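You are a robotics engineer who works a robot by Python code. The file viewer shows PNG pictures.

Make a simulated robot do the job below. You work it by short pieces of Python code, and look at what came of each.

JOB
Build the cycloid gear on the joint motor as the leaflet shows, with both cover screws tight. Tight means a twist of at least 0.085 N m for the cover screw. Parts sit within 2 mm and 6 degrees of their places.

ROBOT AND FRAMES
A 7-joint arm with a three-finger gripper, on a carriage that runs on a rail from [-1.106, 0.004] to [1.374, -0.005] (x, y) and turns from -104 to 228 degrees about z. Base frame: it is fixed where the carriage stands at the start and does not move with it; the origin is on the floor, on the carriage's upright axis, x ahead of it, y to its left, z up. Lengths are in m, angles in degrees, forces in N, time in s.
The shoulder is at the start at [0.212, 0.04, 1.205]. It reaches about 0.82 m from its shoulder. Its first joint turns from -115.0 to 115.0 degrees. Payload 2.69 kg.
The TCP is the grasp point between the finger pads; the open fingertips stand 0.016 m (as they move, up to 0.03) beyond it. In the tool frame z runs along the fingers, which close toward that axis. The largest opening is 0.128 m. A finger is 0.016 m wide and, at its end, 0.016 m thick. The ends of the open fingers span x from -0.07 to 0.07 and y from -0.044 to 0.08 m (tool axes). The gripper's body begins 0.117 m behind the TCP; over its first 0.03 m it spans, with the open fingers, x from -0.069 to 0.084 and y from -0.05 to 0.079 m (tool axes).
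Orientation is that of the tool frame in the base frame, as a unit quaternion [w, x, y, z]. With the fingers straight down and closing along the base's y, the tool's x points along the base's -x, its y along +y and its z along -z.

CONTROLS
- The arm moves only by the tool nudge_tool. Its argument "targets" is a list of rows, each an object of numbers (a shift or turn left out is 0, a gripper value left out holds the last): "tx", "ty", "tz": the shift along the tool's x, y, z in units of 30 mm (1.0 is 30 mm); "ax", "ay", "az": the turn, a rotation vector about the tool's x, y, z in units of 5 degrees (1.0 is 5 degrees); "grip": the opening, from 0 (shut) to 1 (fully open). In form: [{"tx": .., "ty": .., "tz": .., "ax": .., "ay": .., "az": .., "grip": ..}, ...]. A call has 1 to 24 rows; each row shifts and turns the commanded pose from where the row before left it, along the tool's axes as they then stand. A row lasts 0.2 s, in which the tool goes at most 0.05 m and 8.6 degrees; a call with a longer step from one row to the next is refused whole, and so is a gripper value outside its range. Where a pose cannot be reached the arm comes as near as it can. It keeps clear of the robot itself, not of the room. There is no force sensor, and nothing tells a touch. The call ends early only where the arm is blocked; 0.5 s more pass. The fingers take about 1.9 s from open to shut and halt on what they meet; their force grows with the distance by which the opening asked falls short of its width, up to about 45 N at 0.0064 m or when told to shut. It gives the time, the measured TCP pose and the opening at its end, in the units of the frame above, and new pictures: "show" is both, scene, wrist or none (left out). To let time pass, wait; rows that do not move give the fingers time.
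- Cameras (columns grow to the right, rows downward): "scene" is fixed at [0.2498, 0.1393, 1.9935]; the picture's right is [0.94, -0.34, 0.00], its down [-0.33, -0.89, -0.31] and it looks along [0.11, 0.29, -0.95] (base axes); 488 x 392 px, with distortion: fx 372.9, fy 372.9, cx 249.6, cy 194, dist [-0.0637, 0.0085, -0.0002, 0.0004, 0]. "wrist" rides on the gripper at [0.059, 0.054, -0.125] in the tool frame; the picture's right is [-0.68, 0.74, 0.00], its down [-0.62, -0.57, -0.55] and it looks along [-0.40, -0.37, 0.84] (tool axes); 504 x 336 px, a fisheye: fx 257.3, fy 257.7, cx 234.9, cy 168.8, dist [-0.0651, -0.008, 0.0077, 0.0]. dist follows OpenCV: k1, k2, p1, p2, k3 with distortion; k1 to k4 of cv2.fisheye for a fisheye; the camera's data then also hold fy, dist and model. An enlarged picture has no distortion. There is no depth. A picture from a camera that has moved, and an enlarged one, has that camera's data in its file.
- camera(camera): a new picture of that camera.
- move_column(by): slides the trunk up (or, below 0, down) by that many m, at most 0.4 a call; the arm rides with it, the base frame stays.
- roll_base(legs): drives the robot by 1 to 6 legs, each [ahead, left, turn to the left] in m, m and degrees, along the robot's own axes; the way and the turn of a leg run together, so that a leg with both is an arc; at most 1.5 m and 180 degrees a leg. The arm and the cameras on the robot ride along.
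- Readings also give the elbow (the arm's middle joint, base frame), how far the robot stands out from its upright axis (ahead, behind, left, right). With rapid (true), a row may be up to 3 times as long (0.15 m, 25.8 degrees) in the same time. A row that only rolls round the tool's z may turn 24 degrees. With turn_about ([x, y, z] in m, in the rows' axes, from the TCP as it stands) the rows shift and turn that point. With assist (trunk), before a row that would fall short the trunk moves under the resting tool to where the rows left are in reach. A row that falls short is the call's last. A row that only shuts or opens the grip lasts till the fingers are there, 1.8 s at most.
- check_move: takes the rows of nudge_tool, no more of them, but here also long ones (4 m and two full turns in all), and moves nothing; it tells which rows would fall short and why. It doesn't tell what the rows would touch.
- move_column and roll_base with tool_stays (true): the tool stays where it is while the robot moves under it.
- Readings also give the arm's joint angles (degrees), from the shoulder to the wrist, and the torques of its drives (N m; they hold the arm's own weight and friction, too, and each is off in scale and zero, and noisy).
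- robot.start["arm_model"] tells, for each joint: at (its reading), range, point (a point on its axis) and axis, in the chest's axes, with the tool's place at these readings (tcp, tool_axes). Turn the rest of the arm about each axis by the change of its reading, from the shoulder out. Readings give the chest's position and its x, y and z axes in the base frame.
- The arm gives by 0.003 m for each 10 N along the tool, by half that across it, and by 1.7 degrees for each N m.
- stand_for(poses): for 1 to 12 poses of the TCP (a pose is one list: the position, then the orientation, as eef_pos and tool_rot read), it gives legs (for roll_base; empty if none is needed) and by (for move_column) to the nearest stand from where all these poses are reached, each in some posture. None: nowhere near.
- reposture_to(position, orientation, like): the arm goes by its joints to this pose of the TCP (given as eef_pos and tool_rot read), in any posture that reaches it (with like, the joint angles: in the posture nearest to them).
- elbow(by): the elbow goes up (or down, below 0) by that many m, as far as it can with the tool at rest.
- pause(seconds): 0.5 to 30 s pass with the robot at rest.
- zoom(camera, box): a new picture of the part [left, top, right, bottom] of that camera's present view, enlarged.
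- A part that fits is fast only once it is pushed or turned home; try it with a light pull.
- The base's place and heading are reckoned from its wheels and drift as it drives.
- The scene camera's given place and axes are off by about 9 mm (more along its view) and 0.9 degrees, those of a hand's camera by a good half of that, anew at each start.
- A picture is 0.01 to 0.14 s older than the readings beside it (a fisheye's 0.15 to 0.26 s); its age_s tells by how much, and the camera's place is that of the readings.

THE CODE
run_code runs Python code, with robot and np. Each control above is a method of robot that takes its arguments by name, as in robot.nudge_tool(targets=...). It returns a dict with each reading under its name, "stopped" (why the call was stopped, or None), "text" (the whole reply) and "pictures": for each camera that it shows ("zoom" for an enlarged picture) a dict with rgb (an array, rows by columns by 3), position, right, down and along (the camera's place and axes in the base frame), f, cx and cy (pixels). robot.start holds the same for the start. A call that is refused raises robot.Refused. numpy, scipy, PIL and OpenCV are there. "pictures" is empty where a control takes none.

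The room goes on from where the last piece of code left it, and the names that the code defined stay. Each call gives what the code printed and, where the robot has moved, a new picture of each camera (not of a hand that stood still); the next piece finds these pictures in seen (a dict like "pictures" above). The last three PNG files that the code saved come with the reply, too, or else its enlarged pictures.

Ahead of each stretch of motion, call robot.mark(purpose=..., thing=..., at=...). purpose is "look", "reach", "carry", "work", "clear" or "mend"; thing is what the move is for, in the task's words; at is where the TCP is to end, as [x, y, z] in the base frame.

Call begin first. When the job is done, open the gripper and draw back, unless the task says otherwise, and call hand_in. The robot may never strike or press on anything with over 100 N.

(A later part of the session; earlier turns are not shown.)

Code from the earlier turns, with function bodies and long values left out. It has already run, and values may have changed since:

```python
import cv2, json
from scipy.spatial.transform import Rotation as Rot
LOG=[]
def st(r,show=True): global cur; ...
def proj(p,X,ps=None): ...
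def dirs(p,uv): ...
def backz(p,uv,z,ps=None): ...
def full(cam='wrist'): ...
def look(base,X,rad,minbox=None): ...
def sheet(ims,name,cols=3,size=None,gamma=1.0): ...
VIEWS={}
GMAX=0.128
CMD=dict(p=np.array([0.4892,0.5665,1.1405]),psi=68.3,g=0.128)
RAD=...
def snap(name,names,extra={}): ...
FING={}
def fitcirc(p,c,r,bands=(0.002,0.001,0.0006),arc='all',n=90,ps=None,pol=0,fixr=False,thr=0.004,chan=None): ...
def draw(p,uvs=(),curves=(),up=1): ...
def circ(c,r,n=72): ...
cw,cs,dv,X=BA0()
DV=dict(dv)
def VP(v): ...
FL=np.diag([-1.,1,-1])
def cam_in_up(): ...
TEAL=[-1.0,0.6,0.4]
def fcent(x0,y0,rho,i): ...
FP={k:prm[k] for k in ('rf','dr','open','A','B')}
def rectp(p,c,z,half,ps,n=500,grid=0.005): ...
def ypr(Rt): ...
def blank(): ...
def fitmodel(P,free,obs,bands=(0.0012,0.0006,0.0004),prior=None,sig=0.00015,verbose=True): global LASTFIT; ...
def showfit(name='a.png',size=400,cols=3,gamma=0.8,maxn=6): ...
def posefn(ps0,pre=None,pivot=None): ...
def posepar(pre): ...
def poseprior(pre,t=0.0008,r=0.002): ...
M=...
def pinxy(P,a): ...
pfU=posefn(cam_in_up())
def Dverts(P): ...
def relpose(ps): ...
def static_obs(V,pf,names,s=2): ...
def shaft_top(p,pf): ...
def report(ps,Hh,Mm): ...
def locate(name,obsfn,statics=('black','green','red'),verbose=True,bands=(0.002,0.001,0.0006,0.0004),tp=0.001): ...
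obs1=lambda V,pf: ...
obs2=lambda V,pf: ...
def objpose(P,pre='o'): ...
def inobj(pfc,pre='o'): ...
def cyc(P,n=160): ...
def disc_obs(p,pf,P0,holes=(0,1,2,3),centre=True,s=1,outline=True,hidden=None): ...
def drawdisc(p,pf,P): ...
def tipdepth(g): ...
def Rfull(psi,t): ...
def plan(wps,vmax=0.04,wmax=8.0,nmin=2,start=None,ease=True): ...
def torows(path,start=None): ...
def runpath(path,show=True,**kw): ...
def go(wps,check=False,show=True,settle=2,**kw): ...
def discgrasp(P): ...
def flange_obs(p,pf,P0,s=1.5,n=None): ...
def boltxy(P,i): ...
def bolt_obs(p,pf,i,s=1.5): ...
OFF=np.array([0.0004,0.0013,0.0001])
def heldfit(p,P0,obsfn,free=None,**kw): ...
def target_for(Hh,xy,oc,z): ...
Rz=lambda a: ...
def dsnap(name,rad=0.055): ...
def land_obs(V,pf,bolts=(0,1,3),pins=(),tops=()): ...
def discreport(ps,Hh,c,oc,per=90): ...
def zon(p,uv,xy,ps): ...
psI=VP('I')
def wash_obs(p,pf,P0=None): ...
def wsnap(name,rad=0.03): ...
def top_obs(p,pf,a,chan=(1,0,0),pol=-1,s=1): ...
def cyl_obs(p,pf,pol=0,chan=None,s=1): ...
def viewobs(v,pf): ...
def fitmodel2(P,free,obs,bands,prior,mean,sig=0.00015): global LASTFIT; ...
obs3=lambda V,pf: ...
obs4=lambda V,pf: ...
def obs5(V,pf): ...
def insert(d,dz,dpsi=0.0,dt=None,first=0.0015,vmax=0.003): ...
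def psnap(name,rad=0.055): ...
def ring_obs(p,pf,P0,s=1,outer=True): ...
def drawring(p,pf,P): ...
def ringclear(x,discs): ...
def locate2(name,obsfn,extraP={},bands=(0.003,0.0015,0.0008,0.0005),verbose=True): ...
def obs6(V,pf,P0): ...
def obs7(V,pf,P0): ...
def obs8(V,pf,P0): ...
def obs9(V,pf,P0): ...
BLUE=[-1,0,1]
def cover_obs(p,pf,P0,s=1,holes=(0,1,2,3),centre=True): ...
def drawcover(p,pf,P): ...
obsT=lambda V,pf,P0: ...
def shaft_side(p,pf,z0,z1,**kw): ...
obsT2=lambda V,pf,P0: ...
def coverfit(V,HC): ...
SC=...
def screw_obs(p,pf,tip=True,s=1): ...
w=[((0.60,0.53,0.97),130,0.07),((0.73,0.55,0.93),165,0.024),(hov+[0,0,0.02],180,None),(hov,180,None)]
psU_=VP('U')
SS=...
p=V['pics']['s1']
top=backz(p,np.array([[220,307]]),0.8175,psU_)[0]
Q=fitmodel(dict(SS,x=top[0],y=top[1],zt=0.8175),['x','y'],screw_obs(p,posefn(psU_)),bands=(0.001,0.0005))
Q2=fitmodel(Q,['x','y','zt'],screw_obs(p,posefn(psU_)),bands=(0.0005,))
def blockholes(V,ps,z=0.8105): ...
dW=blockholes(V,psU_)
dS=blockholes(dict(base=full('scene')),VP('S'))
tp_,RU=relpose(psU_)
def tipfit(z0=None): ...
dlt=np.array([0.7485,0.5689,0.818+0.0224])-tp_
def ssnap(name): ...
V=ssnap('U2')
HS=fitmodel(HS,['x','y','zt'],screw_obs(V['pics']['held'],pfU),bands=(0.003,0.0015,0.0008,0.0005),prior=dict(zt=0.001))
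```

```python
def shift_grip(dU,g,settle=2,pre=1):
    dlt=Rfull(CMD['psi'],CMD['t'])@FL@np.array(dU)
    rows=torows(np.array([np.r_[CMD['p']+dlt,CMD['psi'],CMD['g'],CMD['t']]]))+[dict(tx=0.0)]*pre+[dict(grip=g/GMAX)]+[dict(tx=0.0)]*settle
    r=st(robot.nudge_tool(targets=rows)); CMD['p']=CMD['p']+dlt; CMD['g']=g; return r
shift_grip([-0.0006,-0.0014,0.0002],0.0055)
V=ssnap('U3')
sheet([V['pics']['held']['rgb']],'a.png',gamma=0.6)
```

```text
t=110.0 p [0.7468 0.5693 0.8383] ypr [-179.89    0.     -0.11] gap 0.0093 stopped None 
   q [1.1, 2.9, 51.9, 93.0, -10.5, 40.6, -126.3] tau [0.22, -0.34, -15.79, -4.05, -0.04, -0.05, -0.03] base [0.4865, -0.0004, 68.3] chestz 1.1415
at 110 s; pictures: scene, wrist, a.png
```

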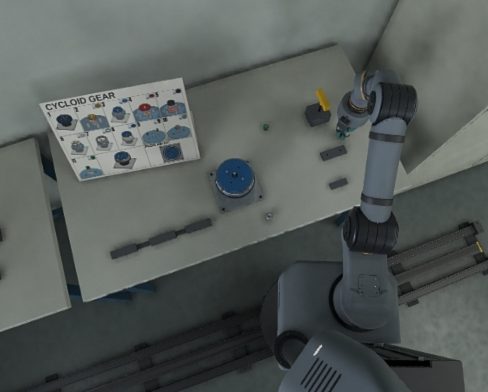

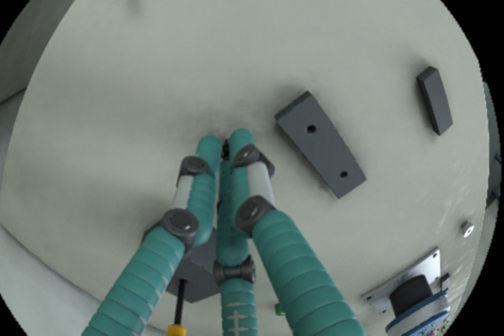

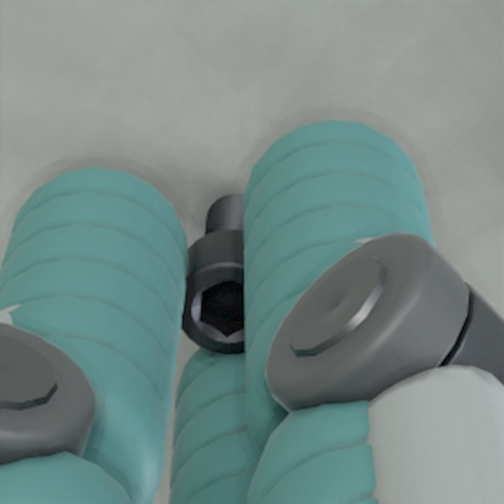

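```python
def held_screw(V,HS):
    p=V['pics']['held']
    ob=[(p,pfU,'arc',lambda P:(P['x'],P['y'],P['zt'],P['r']),dict(arc=(-40,60),n=20,pol=1)),
        (p,pfU,'arc',lambda P:(P['x2'],P['y2'],P['zt']-P['L'],P['rs']),dict(arc=(95,220),n=20,pol=0)),
        (p,pfU,'side',lambda P:(P['x2'],P['y2'],P['zt']-P['L']+0.0003,P['rs'],P['zt']-P['L']+0.003),dict(n=6,sides=(1,)))]
    return fitmodel(HS,['x','y','zt','x2','y2'],ob,bands=(0.0015,0.0008,0.0005),prior=dict(x=0.0002,y=0.0002,zt=0.002,x2=0.002,y2=0.002))
HS=held_screw(V,dict(SS,x=0.0,y=0.0,x2=0.0,y2=0.0,zt=-0.0215))
hole=np.r_[pinxy(M,45),0]; DR=np.array([0.0,0.0025,0])
robot.mark(purpose='carry',thing='cover screw',at=[float(hole[0]),float(hole[1]),0.936])
w=[(CMD['p']+[0,-0.002,0.04],183,None),((0.70,0.555,0.95),197,None),((0.55,0.545,0.98),222,None),((0.39,0.54,0.98),245,None),(hole+DR-OFF+[0,0,0.966],250,None)]
go(w,check=True); go(w)
def csnap(name):
    ex={'held':(np.array(cur['eef_pos'])-[0,0,0.034],0.02),'cov':([M['mx'],M['my'],M['zf']+0.032],0.062),'t0':([M['mx'],M['my'],M['zf']+0.045],0.014)}
    for a in (45,135,225,315): ex['t%d'%a]=([*pinxy(M,a),M['zf']+0.033],0.011)
    for i in range(4): ex['bolt%d'%i]=([*boltxy(M,i),0.809],0.015)
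    return snap(name,[],extra=ex)
V=csnap('X1'); sheet([V['pics']['cov']['rgb'],V['pics']['held']['rgb']],'a.png',gamma=0.7)
```

```text
x=0.01(0.20) y=0.94(0.48) zt=-22.46(0.88) x2=1.06(0.33) y2=-0.50(0.39) | med res mm 0.032 n 16
13 every row is in reach
t=113.1 p [0.3571 0.5386 0.9647] ypr [-110.11   -0.19   -0.13] gap 0.0093 stopped None 
   q [-24.7, -20.5, 27.6, 105.6, -14.2, 54.6, -151.1] tau [0.4, -0.26, -12.54, -4.87, 0.03, -0.13, -0.05] base [0.4865, -0.0004, 68.3] chestz 1.1415
   cmd [0.3564 0.5404 0.9659] 250.0 err mm [ 0.7 -1.8 -1.2] rows 15
at 113 s; pictures: scene, wrist, a.png
```

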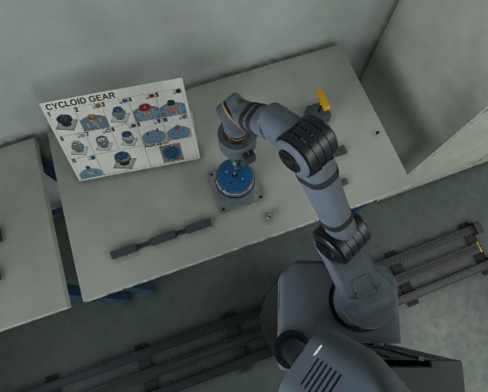

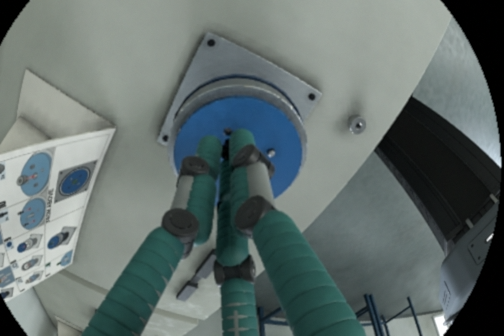

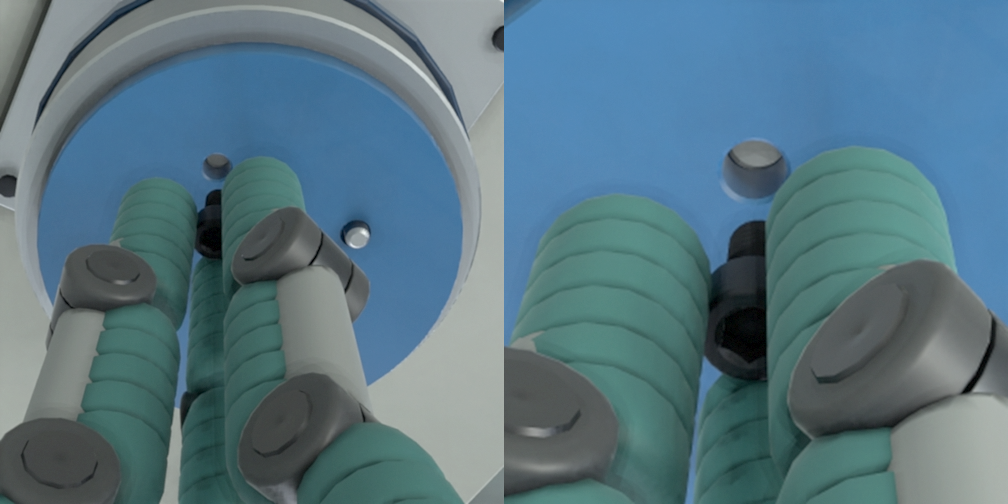

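```python
SCP=dict(SC); DRV=np.zeros(3)
def locate3(name,obsfn,bands=(0.004,0.002,0.001,0.0005),verbose=True,tp=0.002):
    V=VIEWS[name]; DV[name]=np.r_[DRV,0,0,0]; t0,_=relpose(VP(name)); pf=posefn(VP(name),'e',pivot=t0); P0=dict(M,**posepar('e'),**SCP)
    P=fitmodel(P0,list(posepar('e')),obsfn(V,pf,P0),prior=poseprior('e',tp,0.003),bands=bands,verbose=verbose); V['ps']=pf(P); return V['ps']
def cov_land(V,pf,P0,bolts=(),tips=(),holes=(),far=((-80,-35),(35,80)),shaft=False):
    pc_=V['pics']; po_=inobj(pf); o=[(pc_['cov'],po_,'arc',lambda P:(0,0,0,P['r']),dict(arc=a,n=16,chan=BLUE,pol=-1)) for a in far]
    for i in bolts: o+=bolt_obs(pc_['bolt%d'%i],pf,i)
    for a in tips: o+=top_obs(pc_['t%d'%a],pf,a,chan=(1,0,-0.3),pol=-1)
    for a in holes:
        i=0 if a==45 else 2; o.append((pc_['t%d'%a],po_,'arc',lambda P,i=i:(P['Rh']*np.cos(np.pi/2*i),0,-P['c'],P['rh0']),dict(arc=(120,240),n=14,chan=BLUE,pol=1)))
    if shaft: o+=top_obs(pc_['t0'],pf,0,chan=(1,0,-0.3),pol=-1)
    return o
DRV=np.array([0,-0.0025,0])
ps=locate3('X1',lambda V,pf,P0:cov_land(V,pf,P0,bolts=(1,2),tips=(315,),holes=(45,),far=((-85,-55),(35,85))))
showfit(size=260,cols=5,gamma=0.7)
def held_screw(V,HS,show='b.png'):
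    b=dict(V['base'],pose=cam_in_up()); p=look(b,[0,0,-0.03],0.01,minbox=30); p['nomask']=True; V['pics']['hs']=p
    ob=[(p,pfU,'arc',lambda P:(P['x'],P['y'],P['zt'],P['r']),dict(arc=(-15,70),n=20,pol=0)),
        (p,pfU,'arc',lambda P:(P['x2'],P['y2'],P['zt']-P['L'],P['rs']),dict(arc=(95,205),n=20,pol=1)),
        (p,pfU,'side',lambda P:(P['x2'],P['y2'],P['zt']-P['L']+0.0003,P['rs'],P['zt']-P['L']+0.003),dict(n=6,sides=(1,),pol=1))]
    Q=fitmodel(HS,['x','y','zt','x2','y2'],ob,bands=(0.001,0.0006,0.0004),prior=dict(x=0.0002,y=0.0002,zt=0.002,x2=0.002,y2=0.002))
    if show: showfit(show,size=400,gamma=0.5)
    return Q
HS=held_screw(V,dict(SS,x=0.0,y=0.0,x2=0.0,y2=0.0,zt=-0.0215))
```

```text
ex=0.78(0.12) ey=2.94(0.09) ez=-0.49(0.12) ea=-0.89(0.69) eb=-8.05(0.84) ec=-2.91(0.72) | med res mm 0.043 n 113
x=0.04(0.21) y=0.91(0.23) zt=-20.84(0.48) x2=0.10(0.22) y2=-0.70(0.20) | med res mm 0.090 n 36
at 113 s; pictures: a.png, b.png
```

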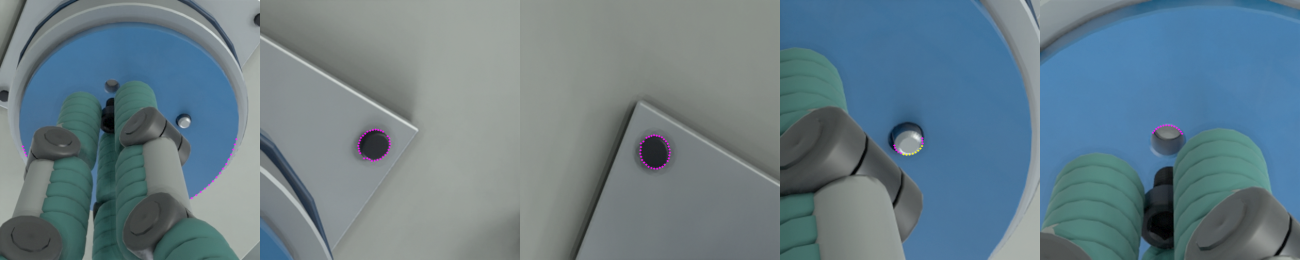

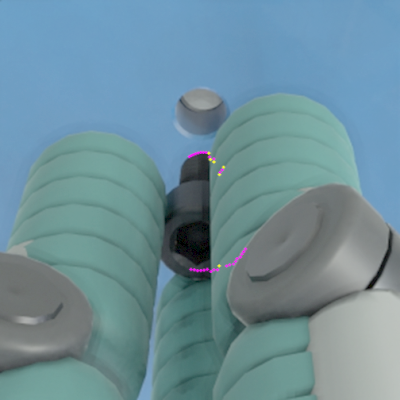

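```python
def held_screw(V,HS,show='b.png',tip=True):
    b=dict(V['base'],pose=cam_in_up()); p=look(b,[0,0,-0.03],0.01,minbox=30); p['nomask']=True; V['pics']['hs']=p
    ob=[(p,pfU,'arc',lambda P:(P['x'],P['y'],P['zt'],P['r']),dict(arc=(-70,10),n=20,pol=1,chan=[0,1,1],thr=0.002))]
    if tip: ob+=[(p,pfU,'arc',lambda P:(P['x2'],P['y2'],P['zt']-P['L'],P['rs']),dict(arc=(165,265),n=20,pol=1)),
        (p,pfU,'side',lambda P:(P['x2'],P['y2'],P['zt']-P['L']+0.0003,P['rs'],P['zt']-P['L']+0.003),dict(n=6,sides=(-1,),pol=1))]
    Q=fitmodel(HS,['x','y','zt']+(['x2','y2'] if tip else []),ob,bands=(0.001,0.0006,0.0004),prior=dict(x=0.0001,y=0.0001,zt=0.002,x2=0.002,y2=0.002))
    if show: showfit(show,size=400,gamma=0.5)
    return Q
HS=held_screw(V,dict(SS,x=0.0,y=0.0,x2=0.0,y2=0.0,zt=-0.0215))
DRV=np.zeros(3)
obsX=lambda V,pf,P0:cov_land(V,pf,P0,bolts=(1,2),holes=(45,),far=((-85,-55),(35,85)))+static_obs(V,pf,['bush'],s=2)+[(V['pics']['t315'],pf,'arc',lambda P:(*pinxy(P,315),P['zf']+P['ht'],P['rt']),dict(arc=(-85,85),n=16,chan=[1,0,0],pol=-1,s=2,bs=0.7))]
ps=locate3('X1',obsX)
def screwreport(ps,HS,a):
    tp_,RU=relpose(ps); tip=tp_+RU@[HS['x2'],HS['y2'],HS['zt']-HS['L']-0.0004]; d=np.r_[np.array(pinxy(M,a))-tip[:2],0]
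    print('tool',tp_,ypr(RU@FL),'need mm',np.round(1000*d[:2],2),'tip over cover %.2f'%(1000*(tip[2]-SC['oz']-0.0003))); return d,tip[2]-SC['oz']-0.0003
d,hz=screwreport(ps,HS,45)
```

```text
x=0.05(0.12) y=0.04(0.11) zt=-19.92(0.25) x2=0.16(0.09) y2=0.30(0.11) | med res mm 0.017 n 46
ex=0.69(0.12) ey=0.28(0.08) ez=-0.59(0.11) ea=0.23(0.57) eb=-8.73(0.87) ec=-2.29(0.55) | med res mm 0.065 n 161
tool [0.358  0.5395 0.9652] [-110.3026   -0.0376    0.2583] need mm [-1.53  0.02] tip over cover 20.28
at 113 s; pictures: b.png
```

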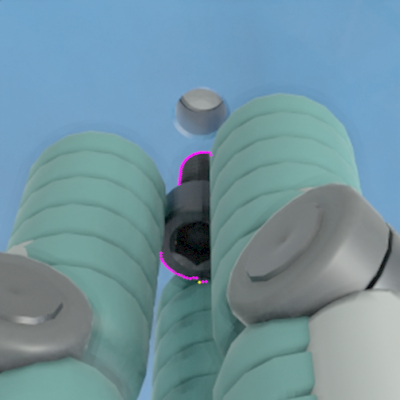

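```python
go([(CMD['p']+d*0.8+[0,0,-0.008],None,None),(CMD['p']+d*0.8+[0,0,-(hz-0.003)],None,None)],vmax=0.008)
V=csnap('X2')
obsX2=lambda V,pf,P0:cov_land(V,pf,P0,bolts=(1,2),far=((-85,-55),(35,85)))+static_obs(V,pf,['bush'],s=2)+[(V['pics']['t315'],pf,'arc',lambda P:(*pinxy(P,315),P['zf']+P['ht'],P['rt']),dict(arc=(-85,85),n=16,chan=[1,0,0],pol=-1,s=2,bs=0.7))]
ps=locate3('X2',obsX2); HS=held_screw(V,HS,show=None); d,hz=screwreport(ps,HS,45)
p=V['pics']['held']; sheet([draw(p,curves=[proj(p,circ([*pinxy(M,45),SC['oz']+0.0003],0.004),ps)],up=1.3)],'a.png',gamma=0.6)
```

```text
t=114.4 p [0.355  0.5403 0.9474] ypr [-110.2    -0.22   -0.29] gap 0.0093 stopped None 
   q [-24.6, -20.7, 29.9, 106.4, -12.9, 50.9, -150.0] tau [0.04, -0.29, -13.26, -4.52, 0.0, -0.09, 0.02] base [0.4865, -0.0004, 68.3] chestz 1.1415
   cmd [0.3552 0.5404 0.9486] 250.0 err mm [-0.2 -0.1 -1.2] rows 6
ex=1.41(0.22) ey=0.36(0.12) ez=0.69(0.12) ea=2.61(0.81) eb=0.60(1.61) ec=2.19(0.54) | med res mm 0.049 n 141
x=0.10(0.12) y=0.08(0.12) zt=-19.83(0.26) x2=0.11(0.10) y2=0.34(0.11) | med res mm 0.027 n 46
tool [0.357  0.5416 0.9488] [-110.1489   -0.1107   -0.354 ] need mm [-0.21 -2.22] tip over cover 3.93
at 114 s; pictures: scene, wrist, a.png
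```

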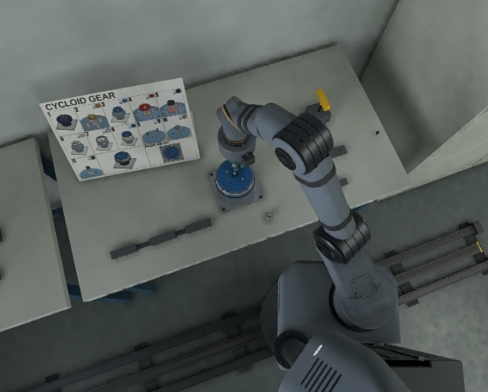

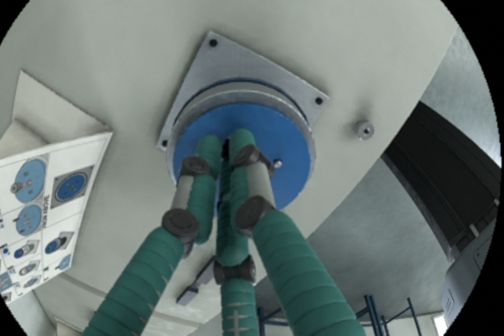

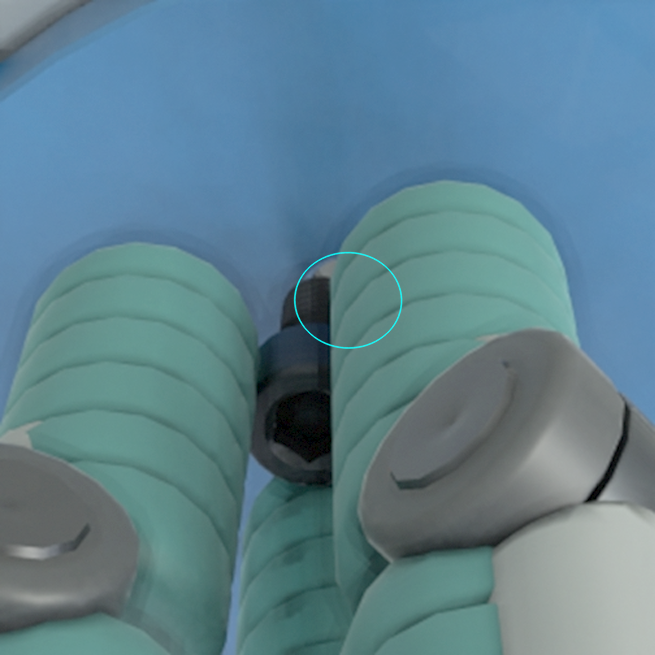

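```python
go([(CMD['p']+d*0.9+[0,0,-0.0025],None,None)],nmin=2)
V=csnap('X3'); ps=locate3('X3',obsX2); HS=held_screw(V,HS,show=None); d,hz=screwreport(ps,HS,45)
p=V['pics']['hs']; sheet([draw(p,curves=[proj(p,circ([*pinxy(M,45),SC['oz']+0.0003],0.004),ps)],up=1)],'a.png',gamma=0.6)
```

```text
t=115.3 p [0.3552 0.5411 0.9454] ypr [-110.2    -0.22   -0.29] gap 0.0093 stopped None 
   q [-24.6, -20.8, 30.0, 106.8, -12.7, 50.2, -149.7] tau [0.06, -0.04, -13.35, -4.77, -0.04, -0.02, -0.07] base [0.4865, -0.0004, 68.3] chestz 1.1415
   cmd [0.355  0.5384 0.9461] 250.0 err mm [ 0.2  2.7 -0.7] rows 4
ex=1.11(0.26) ey=-1.13(0.13) ez=0.23(0.10) ea=3.63(0.91) eb=-0.54(1.93) ec=1.02(0.55) | med res mm 0.061 n 145
x=0.11(0.09) y=0.10(0.09) zt=-19.84(0.22) x2=0.11(0.09) y2=0.32(0.10) | med res mm 0.038 n 46
tool [0.3564 0.5403 0.9461] [-110.1618   -0.0618   -0.3185] need mm [ 0.37 -0.94] tip over cover 1.19
at 115 s; pictures: scene, wrist, a.png
```

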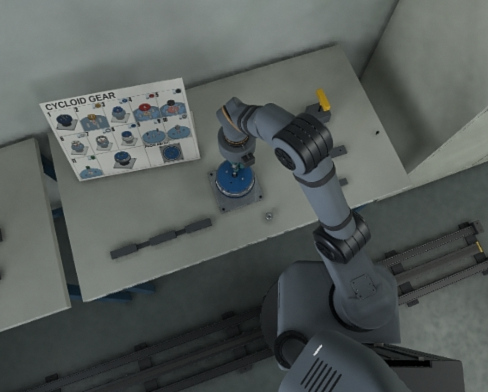

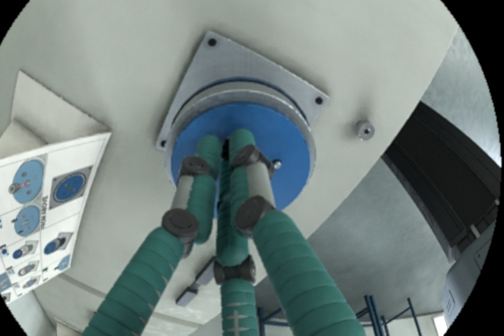

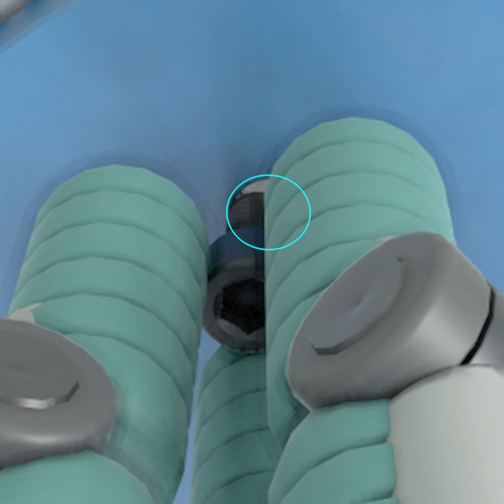

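```python
insert(d*0.95,hz+0.0085,first=0.0006,vmax=0.0025)
V=csnap('X4'); ps=locate3('X4',obsX2); HS=held_screw(V,HS,show='a.png',tip=False); d,hz=screwreport(ps,HS,45)
```

```text
t=117.2 p [0.3562 0.5378 0.9381] ypr [-110.2     0.13   -0.19] gap 0.0093 stopped None 
   q [-24.5, -21.0, 30.6, 107.8, -12.4, 48.2, -148.7] tau [-1.81, -1.31, -10.5, -3.23, 0.6, 0.09, 0.04] base [0.4865, -0.0004, 68.3] chestz 1.1416
   cmd [0.3553 0.5375 0.9364] 250.0 err mm [0.9 0.3 1.7] rows 9
ex=0.47(0.21) ey=-0.10(0.12) ez=-0.44(0.11) ea=0.78(0.84) eb=0.14(1.69) ec=0.53(0.54) | med res mm 0.063 n 142
x=0.09(0.09) y=0.08(0.09) zt=-20.32(0.20) | med res mm 0.043 n 20
tool [0.3574 0.5392 0.9393] [-110.1859    0.0616   -0.2492] need mm [-0.67  0.12] tip over cover -6.11
at 117 s; pictures: scene, wrist, a.png
```

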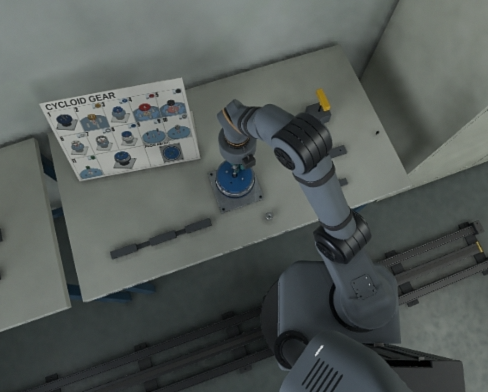

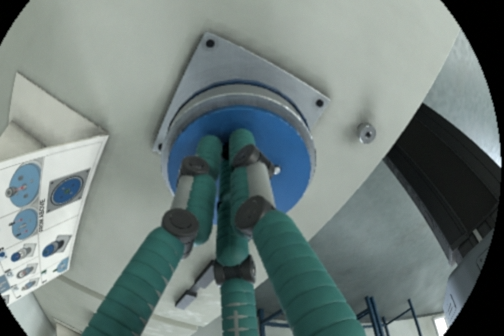

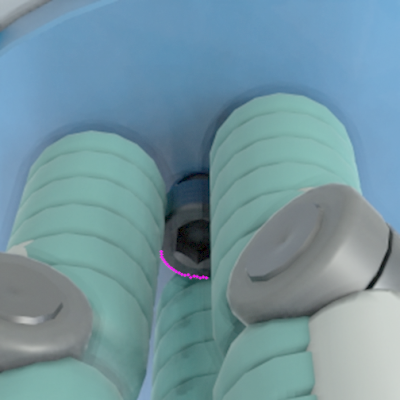

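```python
AM=robot.start['arm_model']
def jac(r):
    q=np.radians(np.array(r['joint angles'])-AM['at']); pts=[np.array(x,float) for x in AM['point']]; ax=[np.array(x,float) for x in AM['axis']]; tcp=np.array(AM['tcp'],float)
    for i in range(7):
        Rr=Rot.from_rotvec(ax[i]*q[i]).as_matrix()
        for j in range(i+1,7): pts[j]=pts[i]+Rr@(pts[j]-pts[i]); ax[j]=Rr@ax[j]
        tcp=pts[i]+Rr@(tcp-pts[i])
    C=np.array(r['chest axes']).T; pt=tcp+C.T@[0,0,-0.025]
    J=np.array([np.r_[C@np.cross(ax[i],pt-pts[i]),C@ax[i]] for i in range(7)]).T
    return J,np.array(r['chest position'])+C@tcp
def tau_avg(n=12):
    T_=[]
    for i in range(n): T_.append(robot.camera(camera='scene')['joint torques'])
    return np.array(T_)
r=robot.camera(camera='scene'); print(r.keys())
J,t_=jac(cur); print(t_)
free=np.mean([l['joint torques'] for l in LOG[-3:-1]],0); dT=np.array(cur['joint torques'])-free; print(dT)
F=np.linalg.lstsq(J[:3].T,dT,rcond=None)[0]; print('force on the world',F,'res',dT-J[:3].T@F); blank()
```

```text
dict_keys(['stopped', 'text', 'taken', 'pictures'])
[0.3564 0.5373 0.9403]
[-1.86  -1.145  2.805  1.415  0.62   0.145  0.065]
force on the world [-3.2368 -1.2531 -7.9708] res [-0.1018  0.0967 -0.0174  0.0342 -0.0763 -0.0232  0.0647]
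at 117 s; pictures: a.png
```

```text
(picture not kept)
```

```python
sb=full('scene'); q=look(sb,[0.347,0.53,0.925],0.03,minbox=36)
p=FING['B']['pics'][2]; o,R=cam_in_up(); a=np.radians(210); u_=np.array([np.cos(a),np.sin(a),0]); n_=np.array([np.sin(a),-np.cos(a),0]); n_*=np.sign(n_@o)
def onplane(p,uv,off):
    d=dirs(p,uv)@R.T; t=(off-o@n_)/(d@n_); Q=o+d*t[:,None]; return np.c_[Q@u_-FING['B']['gap']/2,Q[:,2]+0.0298]*1000
for off in (0.008,0.01):
    print(off,onplane(p,np.array([[910-655,327],[823-655,345],[985-655,350],[900-655,297],[925-655,378]])/1.3,off))
sheet([q['rgb']],'a.png',size=800,gamma=0.6)
```

```text
0.008 [[14.7231 38.5918]
 [20.9431 45.3206]
 [ 7.477  39.1078]
 [16.8253 33.7577]
 [11.5642 46.311 ]]
0.01 [[14.2924 41.7874]
 [20.3395 48.3291]
 [ 7.2479 42.289 ]
 [16.3362 37.0877]
 [11.2214 49.2918]]
at 117 s; pictures: a.png
```

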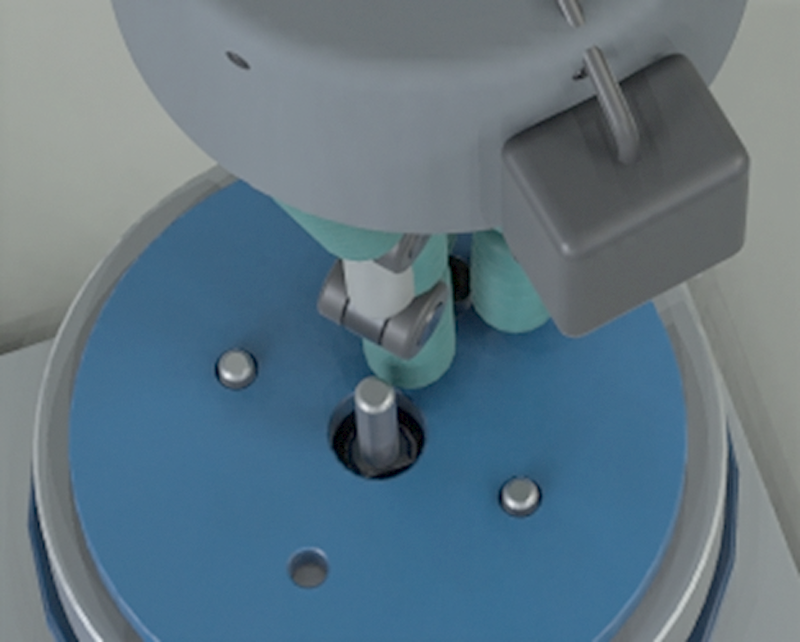

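```python
def roll(dpsi,step=20,settle=2,show=True):
    return go([(None,CMD['psi']+dpsi,None)],wmax=step,settle=settle,show=show)
def force(r,free):
    J,_=jac(r); dT=np.array(r['joint torques'])-free; F=np.linalg.lstsq(J[:3,:6].T,dT[:6],rcond=None)[0]; print('F',np.round(F,1),'tau7',r['joint torques'][6]); return F
FREE=free.copy()
robot.mark(purpose='work',thing='cover screw',at=[float(hole[0]),float(hole[1]),0.937])
roll(-160,step=18); force(cur,FREE)
V=csnap('X5')
obsX3=lambda V,pf,P0:cov_land(V,pf,P0,bolts=(0,),holes=(225,),far=((-85,-55),(35,85)))+static_obs(V,pf,['bush'],s=2)+top_obs(V['pics']['t135'],pf,135,s=2)+top_obs(V['pics']['t315'],pf,315,s=2)
sheet([V['pics']['cov']['rgb'],V['pics']['held']['rgb']],'a.png',gamma=0.6)
```

```text
t=119.7 p [0.3562 0.538  0.9376] ypr [90.   -0.16 -0.16] gap 0.0093 stopped None 
   q [-46.0, 9.6, 30.0, 109.3, -12.7, 47.3, 2.7] tau [-1.69, -1.18, -10.78, -3.22, 0.63, 0.18, -0.01] base [0.4865, -0.0004, 68.3] chestz 1.1419
   cmd [0.3553 0.5375 0.9364] 90.0 err mm [0.9 0.5 1.2] rows 12
F [-3.  -1.2 -7. ] tau7 -0.01
at 120 s; pictures: scene, wrist, a.png
```

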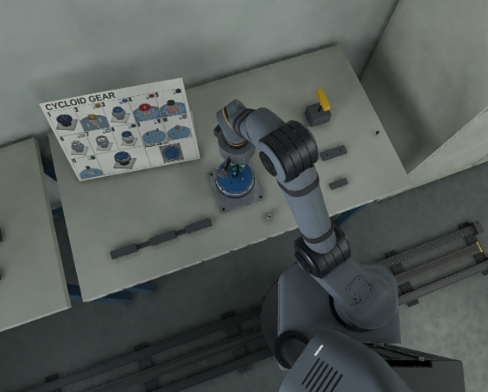

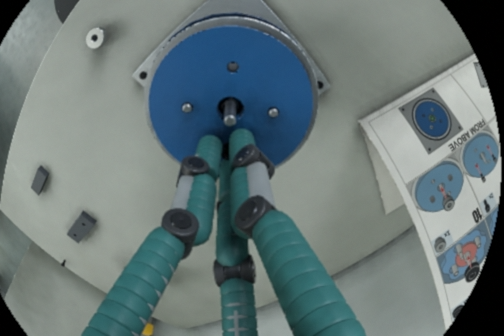

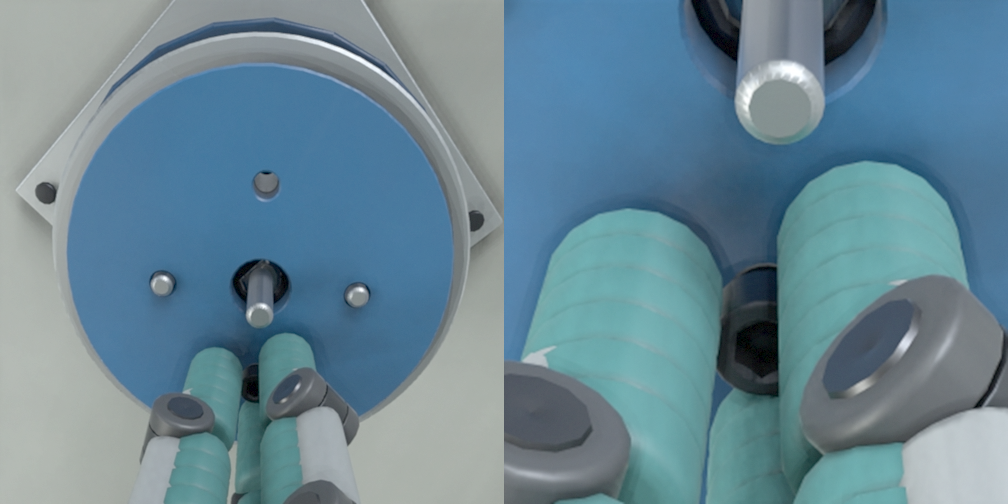

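```python
def obsY(V,pf,P0,bolts=(1,),holes=(225,),tips=(135,315),shaft=True,far=((-88,-50),(50,88))):
    pc_=V['pics']; o=cov_land(V,pf,P0,bolts=[i for i in bolts if 'bolt%d'%i in pc_],holes=holes,far=far,shaft=shaft)+static_obs(V,pf,['bush'],s=2)
    for a in tips: o+=[(pc_['t%d'%a],pf,'arc',lambda P,a=a:(*pinxy(P,a),P['zf']+P['ht'],P['rt']),dict(arc=(-85,85),n=16,chan=[1,0,0],pol=-1,s=2,bs=0.7))]
    return o
ps=locate3('X5',obsY); showfit(size=220,cols=7,maxn=7,gamma=0.7); HS=held_screw(V,HS,show=None,tip=False); d,hz=screwreport(ps,HS,45)
```

```text
ex=-0.30(0.05) ey=-0.79(0.07) ez=-0.59(0.09) ea=-0.41(0.67) eb=-0.19(0.95) ec=11.89(0.91) | med res mm 0.046 n 168
x=0.18(0.19) y=0.15(0.17) zt=-19.92(0.39) | med res mm 0.027 n 20
tool [0.356  0.5385 0.9388] [90.6072 -0.2402 -0.1871] need mm [1.05 0.41] tip over cover -6.21
at 120 s; pictures: a.png
```

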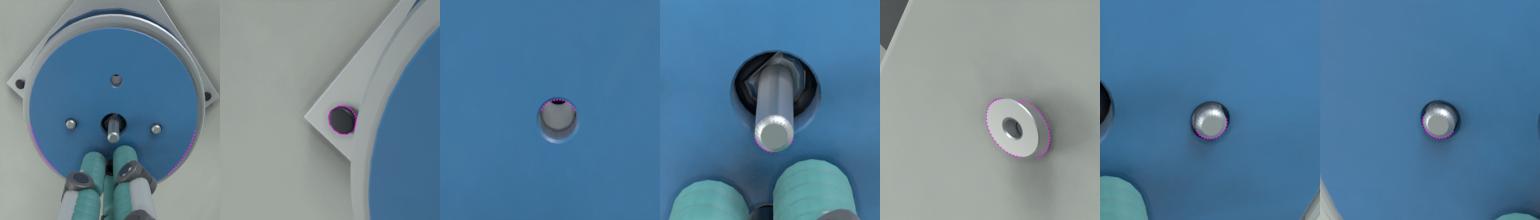

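```python
roll(-160,step=18,settle=3); force(cur,FREE)
V=csnap('X6')
ps=locate3('X6',lambda V,pf,P0:obsY(V,pf,P0,bolts=(2,3),holes=(),tips=(135,),shaft=False)); showfit(size=220,cols=7,maxn=7,gamma=0.7); HS=held_screw(V,HS,show='b.png',tip=False); d,hz=screwreport(ps,HS,45)
```

```text
t=122.5 p [0.356  0.5373 0.9392] ypr [-70.3   0.    0. ] gap 0.0093 stopped None 
   q [-66.0, 37.5, 33.4, 102.6, -13.6, 51.2, 153.6] tau [-1.67, -0.75, -11.96, -3.56, 0.47, 0.1, 0.0] base [0.4865, -0.0004, 68.3] chestz 1.1419
   cmd [0.3553 0.5375 0.9364] -70.0 err mm [ 0.7 -0.2  2.8] rows 13
F [-2.5 -1.2 -3.1] tau7 0.0
ex=-0.06(0.11) ey=1.32(0.11) ez=0.52(0.07) ea=1.02(0.74) eb=-4.00(0.94) ec=2.26(0.40) | med res mm 0.045 n 149
x=0.24(0.14) y=0.21(0.14) zt=-20.15(0.32) | med res mm 0.017 n 20
tool [0.3565 0.5396 0.9382] [-70.1908  -0.1133   0.2473] need mm [-0.21 -0.44] tip over cover -6.99
at 123 s; pictures: scene, wrist, a.png, b.png
```

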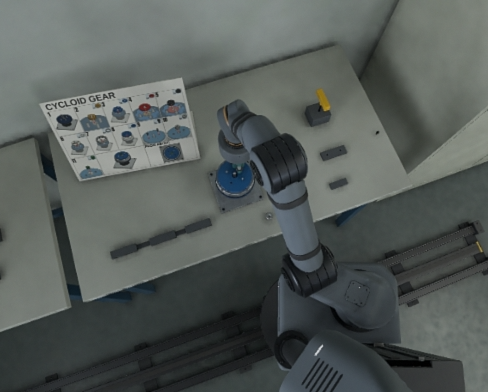

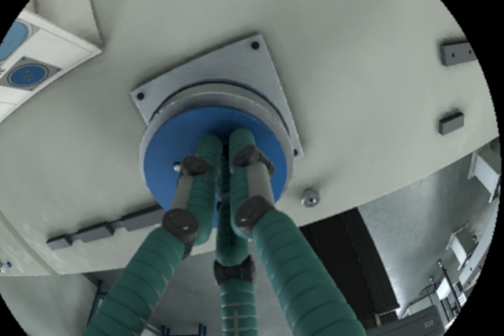

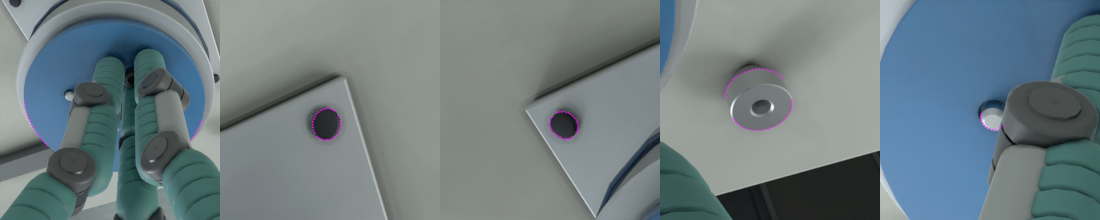

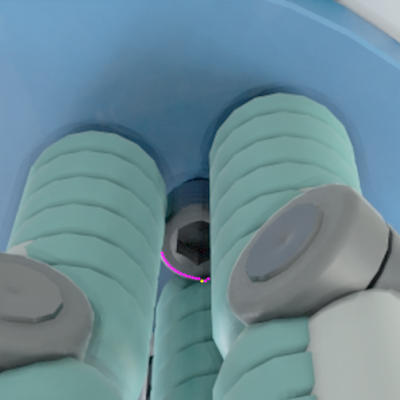

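```python
def unwind(dpsi,dp=(0,0,0),g=0.0133,settle=2):
    q=np.r_[CMD['p']+dp,CMD['psi'],CMD['g'],CMD['t']]; rows=[]
    if np.any(dp): rows+=torows(np.array([q])); CMD['p']=q[:3].copy()
    rows+=[dict(grip=g/GMAX)]; CMD['g']=g
    path=plan([(None,CMD['psi']+dpsi,None)],wmax=23.5); path=np.vstack([path]+[path[-1:]]*settle)
    r=robot.nudge_tool(targets=rows+torows(path)); CMD['psi']=float(path[-1,3]); st(r)
    if r['stopped'] or 'short' in r['text']: print(r['text']); raise RuntimeError
    return r
unwind(325,dp=np.array([0.0005,0.0002,0.0014]),settle=3)
FREE=np.array(cur['joint torques'])
V=csnap('X7'); ps=locate3('X7',obsX2)
def free_head(V,ps,a,show='a.png',z0=0.0095):
    p=look(dict(V['base'],pose=ps),[*pinxy(M,a),SC['oz']+0.005],0.011,minbox=30); p['nomask']=True
    ob=[(p,posefn(ps),'arc',lambda P:(P['x'],P['y'],P['zt'],SS['r']),dict(arc=(-75,30),n=24,pol=1,chan=[0,1,1],thr=0.002))]
    x,y=pinxy(M,a); Q=fitmodel(dict(x=x,y=y,zt=SC['oz']+z0),['x','y','zt'],ob,bands=(0.0015,0.0008,0.0004),prior=dict(x=0.0001,y=0.0001,zt=0.004),verbose=False)
    tp_,RU=relpose(ps); print('head top over cover %.2f'%(1000*(Q['zt']-SC['oz']-0.0003)),'head off',np.round(1000*(np.array([Q['x']-x,Q['y']-y])),2),'tool off',np.round(1000*(tp_[:2]-[x,y]),2),'tips over cover %.2f'%(1000*(tp_[2]-tipdepth(cur['finger_gap'])-0.0002-SC['oz']-0.0003)))
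    showfit(show,size=400,gamma=0.5); return Q
Q=free_head(V,ps,45)
```

```text
t=126.8 p [0.3555 0.5384 0.9378] ypr [-105.37   -0.07    0.09] gap 0.0135 stopped None 
   q [-22.7, -23.8, 31.2, 107.2, -12.9, 48.6, -152.4] tau [0.12, 0.05, -13.19, -4.49, -0.01, -0.07, 0.04] base [0.4865, -0.0004, 68.3] chestz 1.1417
ex=0.98(0.36) ey=0.69(0.17) ez=-0.23(0.12) ea=0.23(1.28) eb=-3.75(2.96) ec=2.28(0.55) | med res mm 0.062 n 135
head top over cover 8.83 head off [ 0.03 -0.24] tool off [-0.39 -0.58] tips over cover 0.74
at 127 s; pictures: scene, wrist, a.png
```

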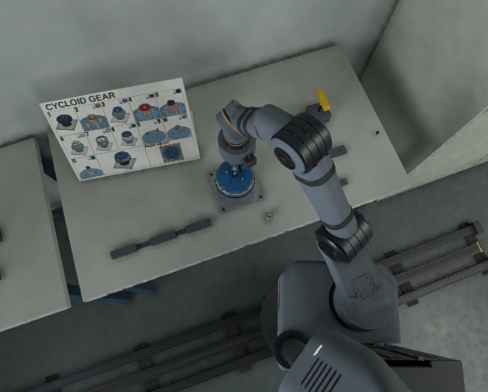

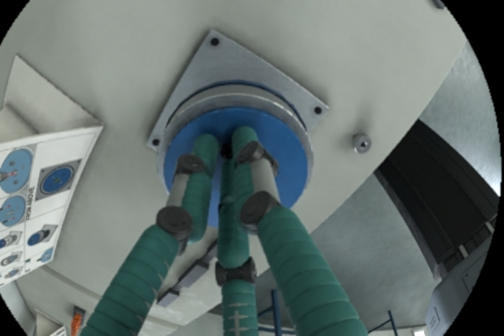

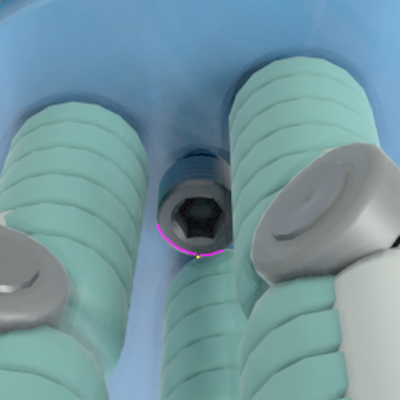

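```python
def stroke(dpsi,dp=(0,0,0),g=0.0055,step=20,settle=2):
    q=np.r_[CMD['p']+dp,CMD['psi'],CMD['g'],CMD['t']]; rows=[]
    if np.any(dp): rows+=torows(np.array([q])); CMD['p']=q[:3].copy()
    if abs(g-CMD['g'])>1e-6: rows+=[dict(grip=g/GMAX)]; CMD['g']=g
    path=plan([(None,CMD['psi']+dpsi,None)],wmax=step); path=np.vstack([path]+[path[-1:]]*settle) if settle else path
    r=robot.nudge_tool(targets=rows+torows(path)); CMD['psi']=float(path[-1,3]); st(r)
    if r['stopped'] or 'short' in r['text']: print(r['text']); raise RuntimeError
    return r
def hexpic(V):
    b=dict(V['base'],pose=cam_in_up()); p=look(b,[0,0,-0.024],0.008,minbox=28); return p
def crop(p,c=(0,0,-0.022),h=0.007): return rectp(p,c[:2],c[2],h,cam_in_up(),n=260,grid=0)
def hexview(z=-0.021):
    b=dict(full(),pose=cam_in_up()); return crop(look(b,[0,0,z],0.008,minbox=28),(0,0,z))
h0=hexview()
stroke(-330,dp=np.array([0.0002,0.0003,0.0004])); force(cur,FREE); h1=hexview()
unwind(330); h2_=hexview()
V=csnap('X8'); ps=locate3('X8',obsX2); Q=free_head(V,ps,45,z0=0.008,show='b.png')
sheet([h0,h1,h2_],'a.png',gamma=0.45)
```

```text
t=131.7 p [0.3569 0.5387 0.9365] ypr [-75.62   0.04  -0.32] gap 0.0094 stopped None 
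   q [-67.4, 39.7, 34.0, 102.0, -13.2, 51.4, 157.8] tau [-1.29, -0.97, -14.86, -6.07, 0.32, -0.15, -0.01] base [0.4865, -0.0004, 68.3] chestz 1.1419
F [-3.   1.3  3.7] tau7 -0.01
t=135.9 p [0.3555 0.5377 0.9385] ypr [-105.11   -0.18   -0.14] gap 0.0131 stopped None 
   q [-22.8, -23.5, 31.1, 107.1, -12.6, 48.7, -153.2] tau [-0.13, -0.17, -13.27, -4.5, 0.04, -0.08, 0.01] base [0.4865, -0.0004, 68.3] chestz 1.1394
ex=0.86(0.26) ey=0.23(0.13) ez=-0.94(0.11) ea=0.03(0.96) eb=-4.28(2.12) ec=-2.85(0.54) | med res mm 0.060 n 136
head top over cover 7.62 head off [ 0.02 -0.29] tool off [-0.6  -0.26] tips over cover 1.15
at 136 s; pictures: scene, wrist, b.png, a.png
```

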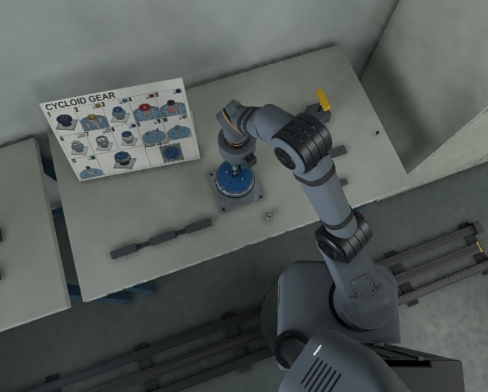

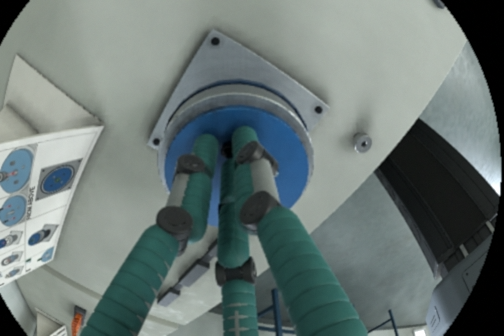

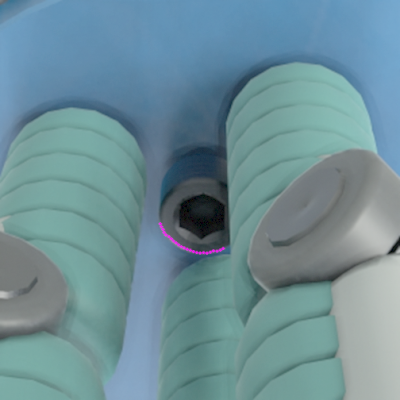

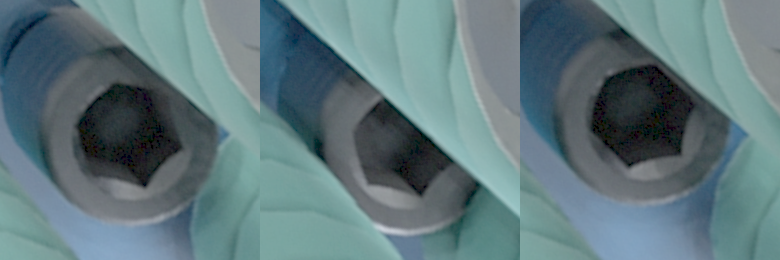

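```python
stroke(-330,dp=np.array([0.0003,0.0,0.0])); force(cur,FREE); h1=hexview(-0.0225)
print('tau7',cur['joint torques'][6])
unwind(330); h2_=hexview(-0.0235)
V=csnap('X9'); ps=locate3('X9',obsX2); Q=free_head(V,ps,45,z0=0.007,show='b.png')
sheet([h1,h2_],'a.png',gamma=0.45)
```

```text
t=141.3 p [0.3565 0.5389 0.9366] ypr [-75.3    0.02  -0.16] gap 0.0098 stopped None 
   q [-67.0, 39.2, 33.6, 102.3, -13.3, 51.3, 157.7] tau [0.34, -0.48, -16.42, -5.76, -0.05, -0.15, -0.08] base [0.4865, -0.0004, 68.3] chestz 1.1396
F [-0.1 -0.3  8.5] tau7 -0.08
tau7 -0.08
t=146.2 p [0.3549 0.5392 0.9382] ypr [-105.53    0.07   -0.09] gap 0.0137 stopped None 
   q [-22.8, -23.6, 31.0, 107.2, -12.7, 48.5, -152.6] tau [0.3, -0.23, -12.84, -4.36, 0.0, -0.14, -0.01] base [0.4865, -0.0004, 68.3] chestz 1.1393
ex=0.64(0.23) ey=0.66(0.12) ez=0.55(0.12) ea=2.21(0.89) eb=-1.26(1.82) ec=1.81(0.54) | med res mm 0.066 n 135
head top over cover 6.71 head off [ 0.02 -0.25] tool off [-0.42  0.38] tips over cover 2.11
at 146 s; pictures: scene, wrist, b.png, a.png
```

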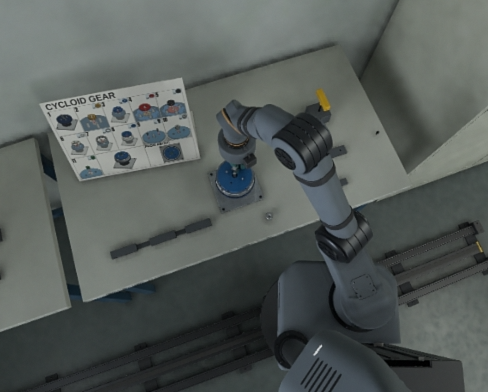

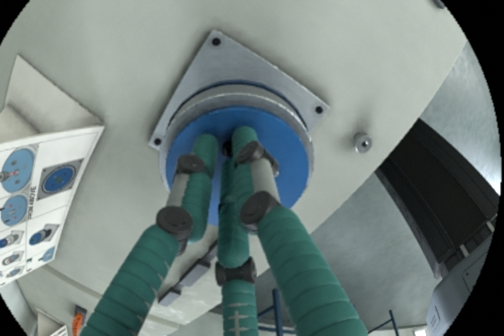

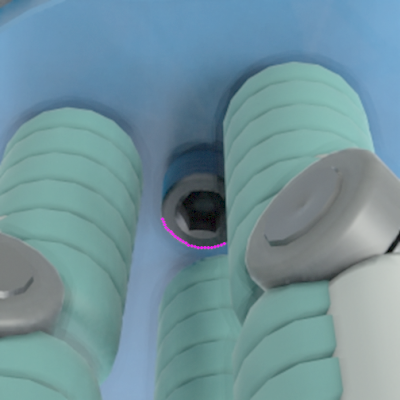

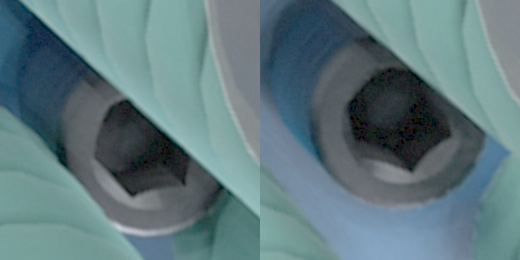

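```python
HX=[hexview(-0.0235)]
stroke(-220,dp=np.array([0.0002,-0.0002,-0.0009])); force(cur,FREE); HX.append(hexview(-0.0228))
sheet(HX,'a.png',gamma=0.45)
```

```text
t=149.9 p [0.3559 0.5373 0.9351] ypr [34.44  0.43 -0.23] gap 0.0095 stopped None 
   q [-53.8, 21.1, 31.2, 107.3, -12.5, 48.7, 53.6] tau [-1.06, -1.44, -13.98, -5.89, 0.35, -0.14, -0.08] base [0.4865, -0.0004, 68.3] chestz 1.1392
F [-3.4  1.6  1.1] tau7 -0.08
at 150 s; pictures: scene, wrist, a.png
```

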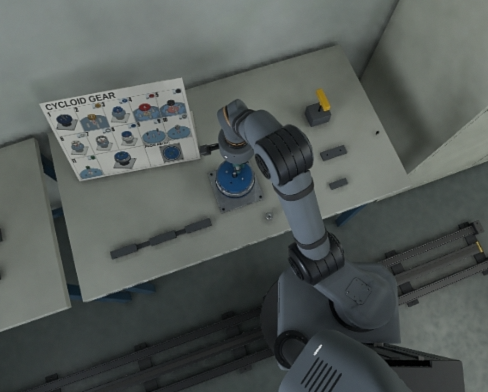

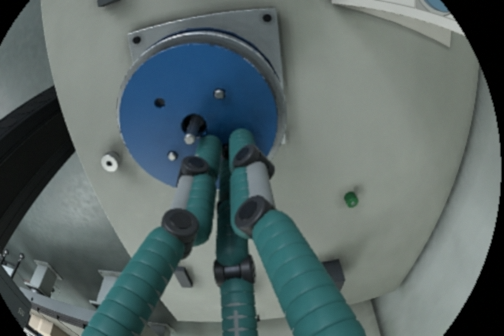

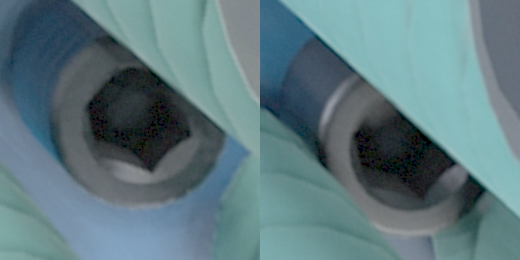

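```python
stroke(-55,step=14); force(cur,FREE); HX.append(hexview(-0.0228))
if cur['joint torques'][6]<0.15:
    stroke(-55,step=14); force(cur,FREE); HX.append(hexview(-0.0228))
sheet(HX,'a.png',gamma=0.45,cols=4)
```

```text
t=151.4 p [0.3559 0.5371 0.9349] ypr [-20.39   0.     0.  ] gap 0.0095 stopped None 
   q [-60.9, 30.8, 32.3, 105.2, -12.9, 49.6, 105.6] tau [-1.22, -1.11, -14.53, -6.25, 0.31, -0.18, 0.05] base [0.4865, -0.0004, 68.3] chestz 1.1392
F [-3.3  1.9  2.5] tau7 0.05
t=153.4 p [0.3559 0.5371 0.9348] ypr [-75.21  -0.23  -0.11] gap 0.0095 stopped None 
   q [-67.3, 39.5, 33.9, 101.9, -13.5, 51.7, 157.5] tau [0.24, -0.49, -16.29, -5.9, 0.05, -0.08, -0.05] base [0.4865, -0.0004, 68.3] chestz 1.1391
F [-0.4 -0.   8.1] tau7 -0.05
at 153 s; pictures: scene, wrist, a.png
```

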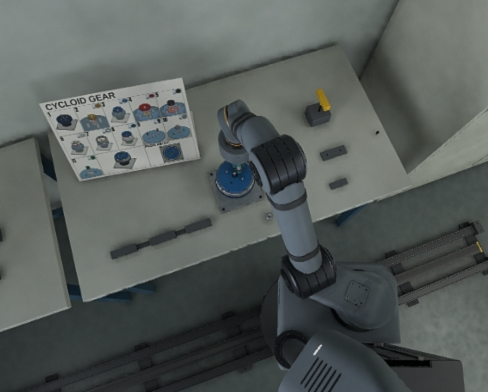

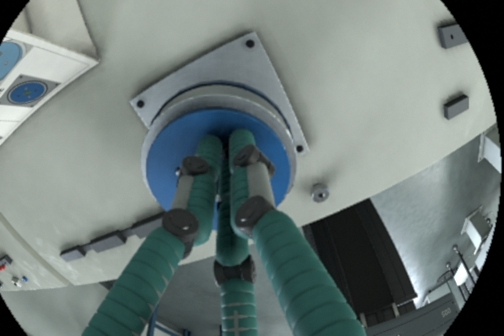

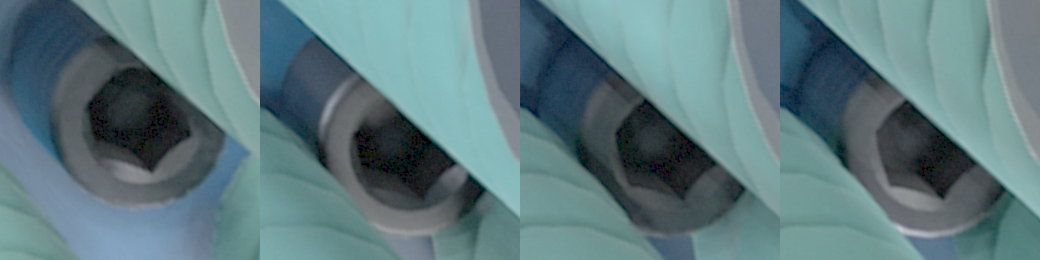

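```python
unwind(330); HX=[hexview(-0.0235)]
V=csnap('X10'); ps=locate3('X10',obsX2); Q=free_head(V,ps,45,z0=0.006,show='b.png')
```

```text
t=158.4 p [0.3551 0.5372 0.937 ] ypr [-105.27    0.      0.  ] gap 0.0137 stopped None 
   q [-22.9, -23.4, 31.3, 107.2, -12.6, 48.3, -152.7] tau [0.43, -0.07, -12.84, -4.52, 0.06, -0.11, 0.01] base [0.4865, -0.0004, 68.3] chestz 1.1397
ex=1.44(0.23) ey=0.31(0.13) ez=0.04(0.11) ea=2.50(0.94) eb=-1.19(1.88) ec=-0.10(0.55) | med res mm 0.065 n 135
head top over cover 5.70 head off [ 0.02 -0.35] tool off [-0.61 -0.34] tips over cover 0.39
at 158 s; pictures: scene, wrist, b.png
```

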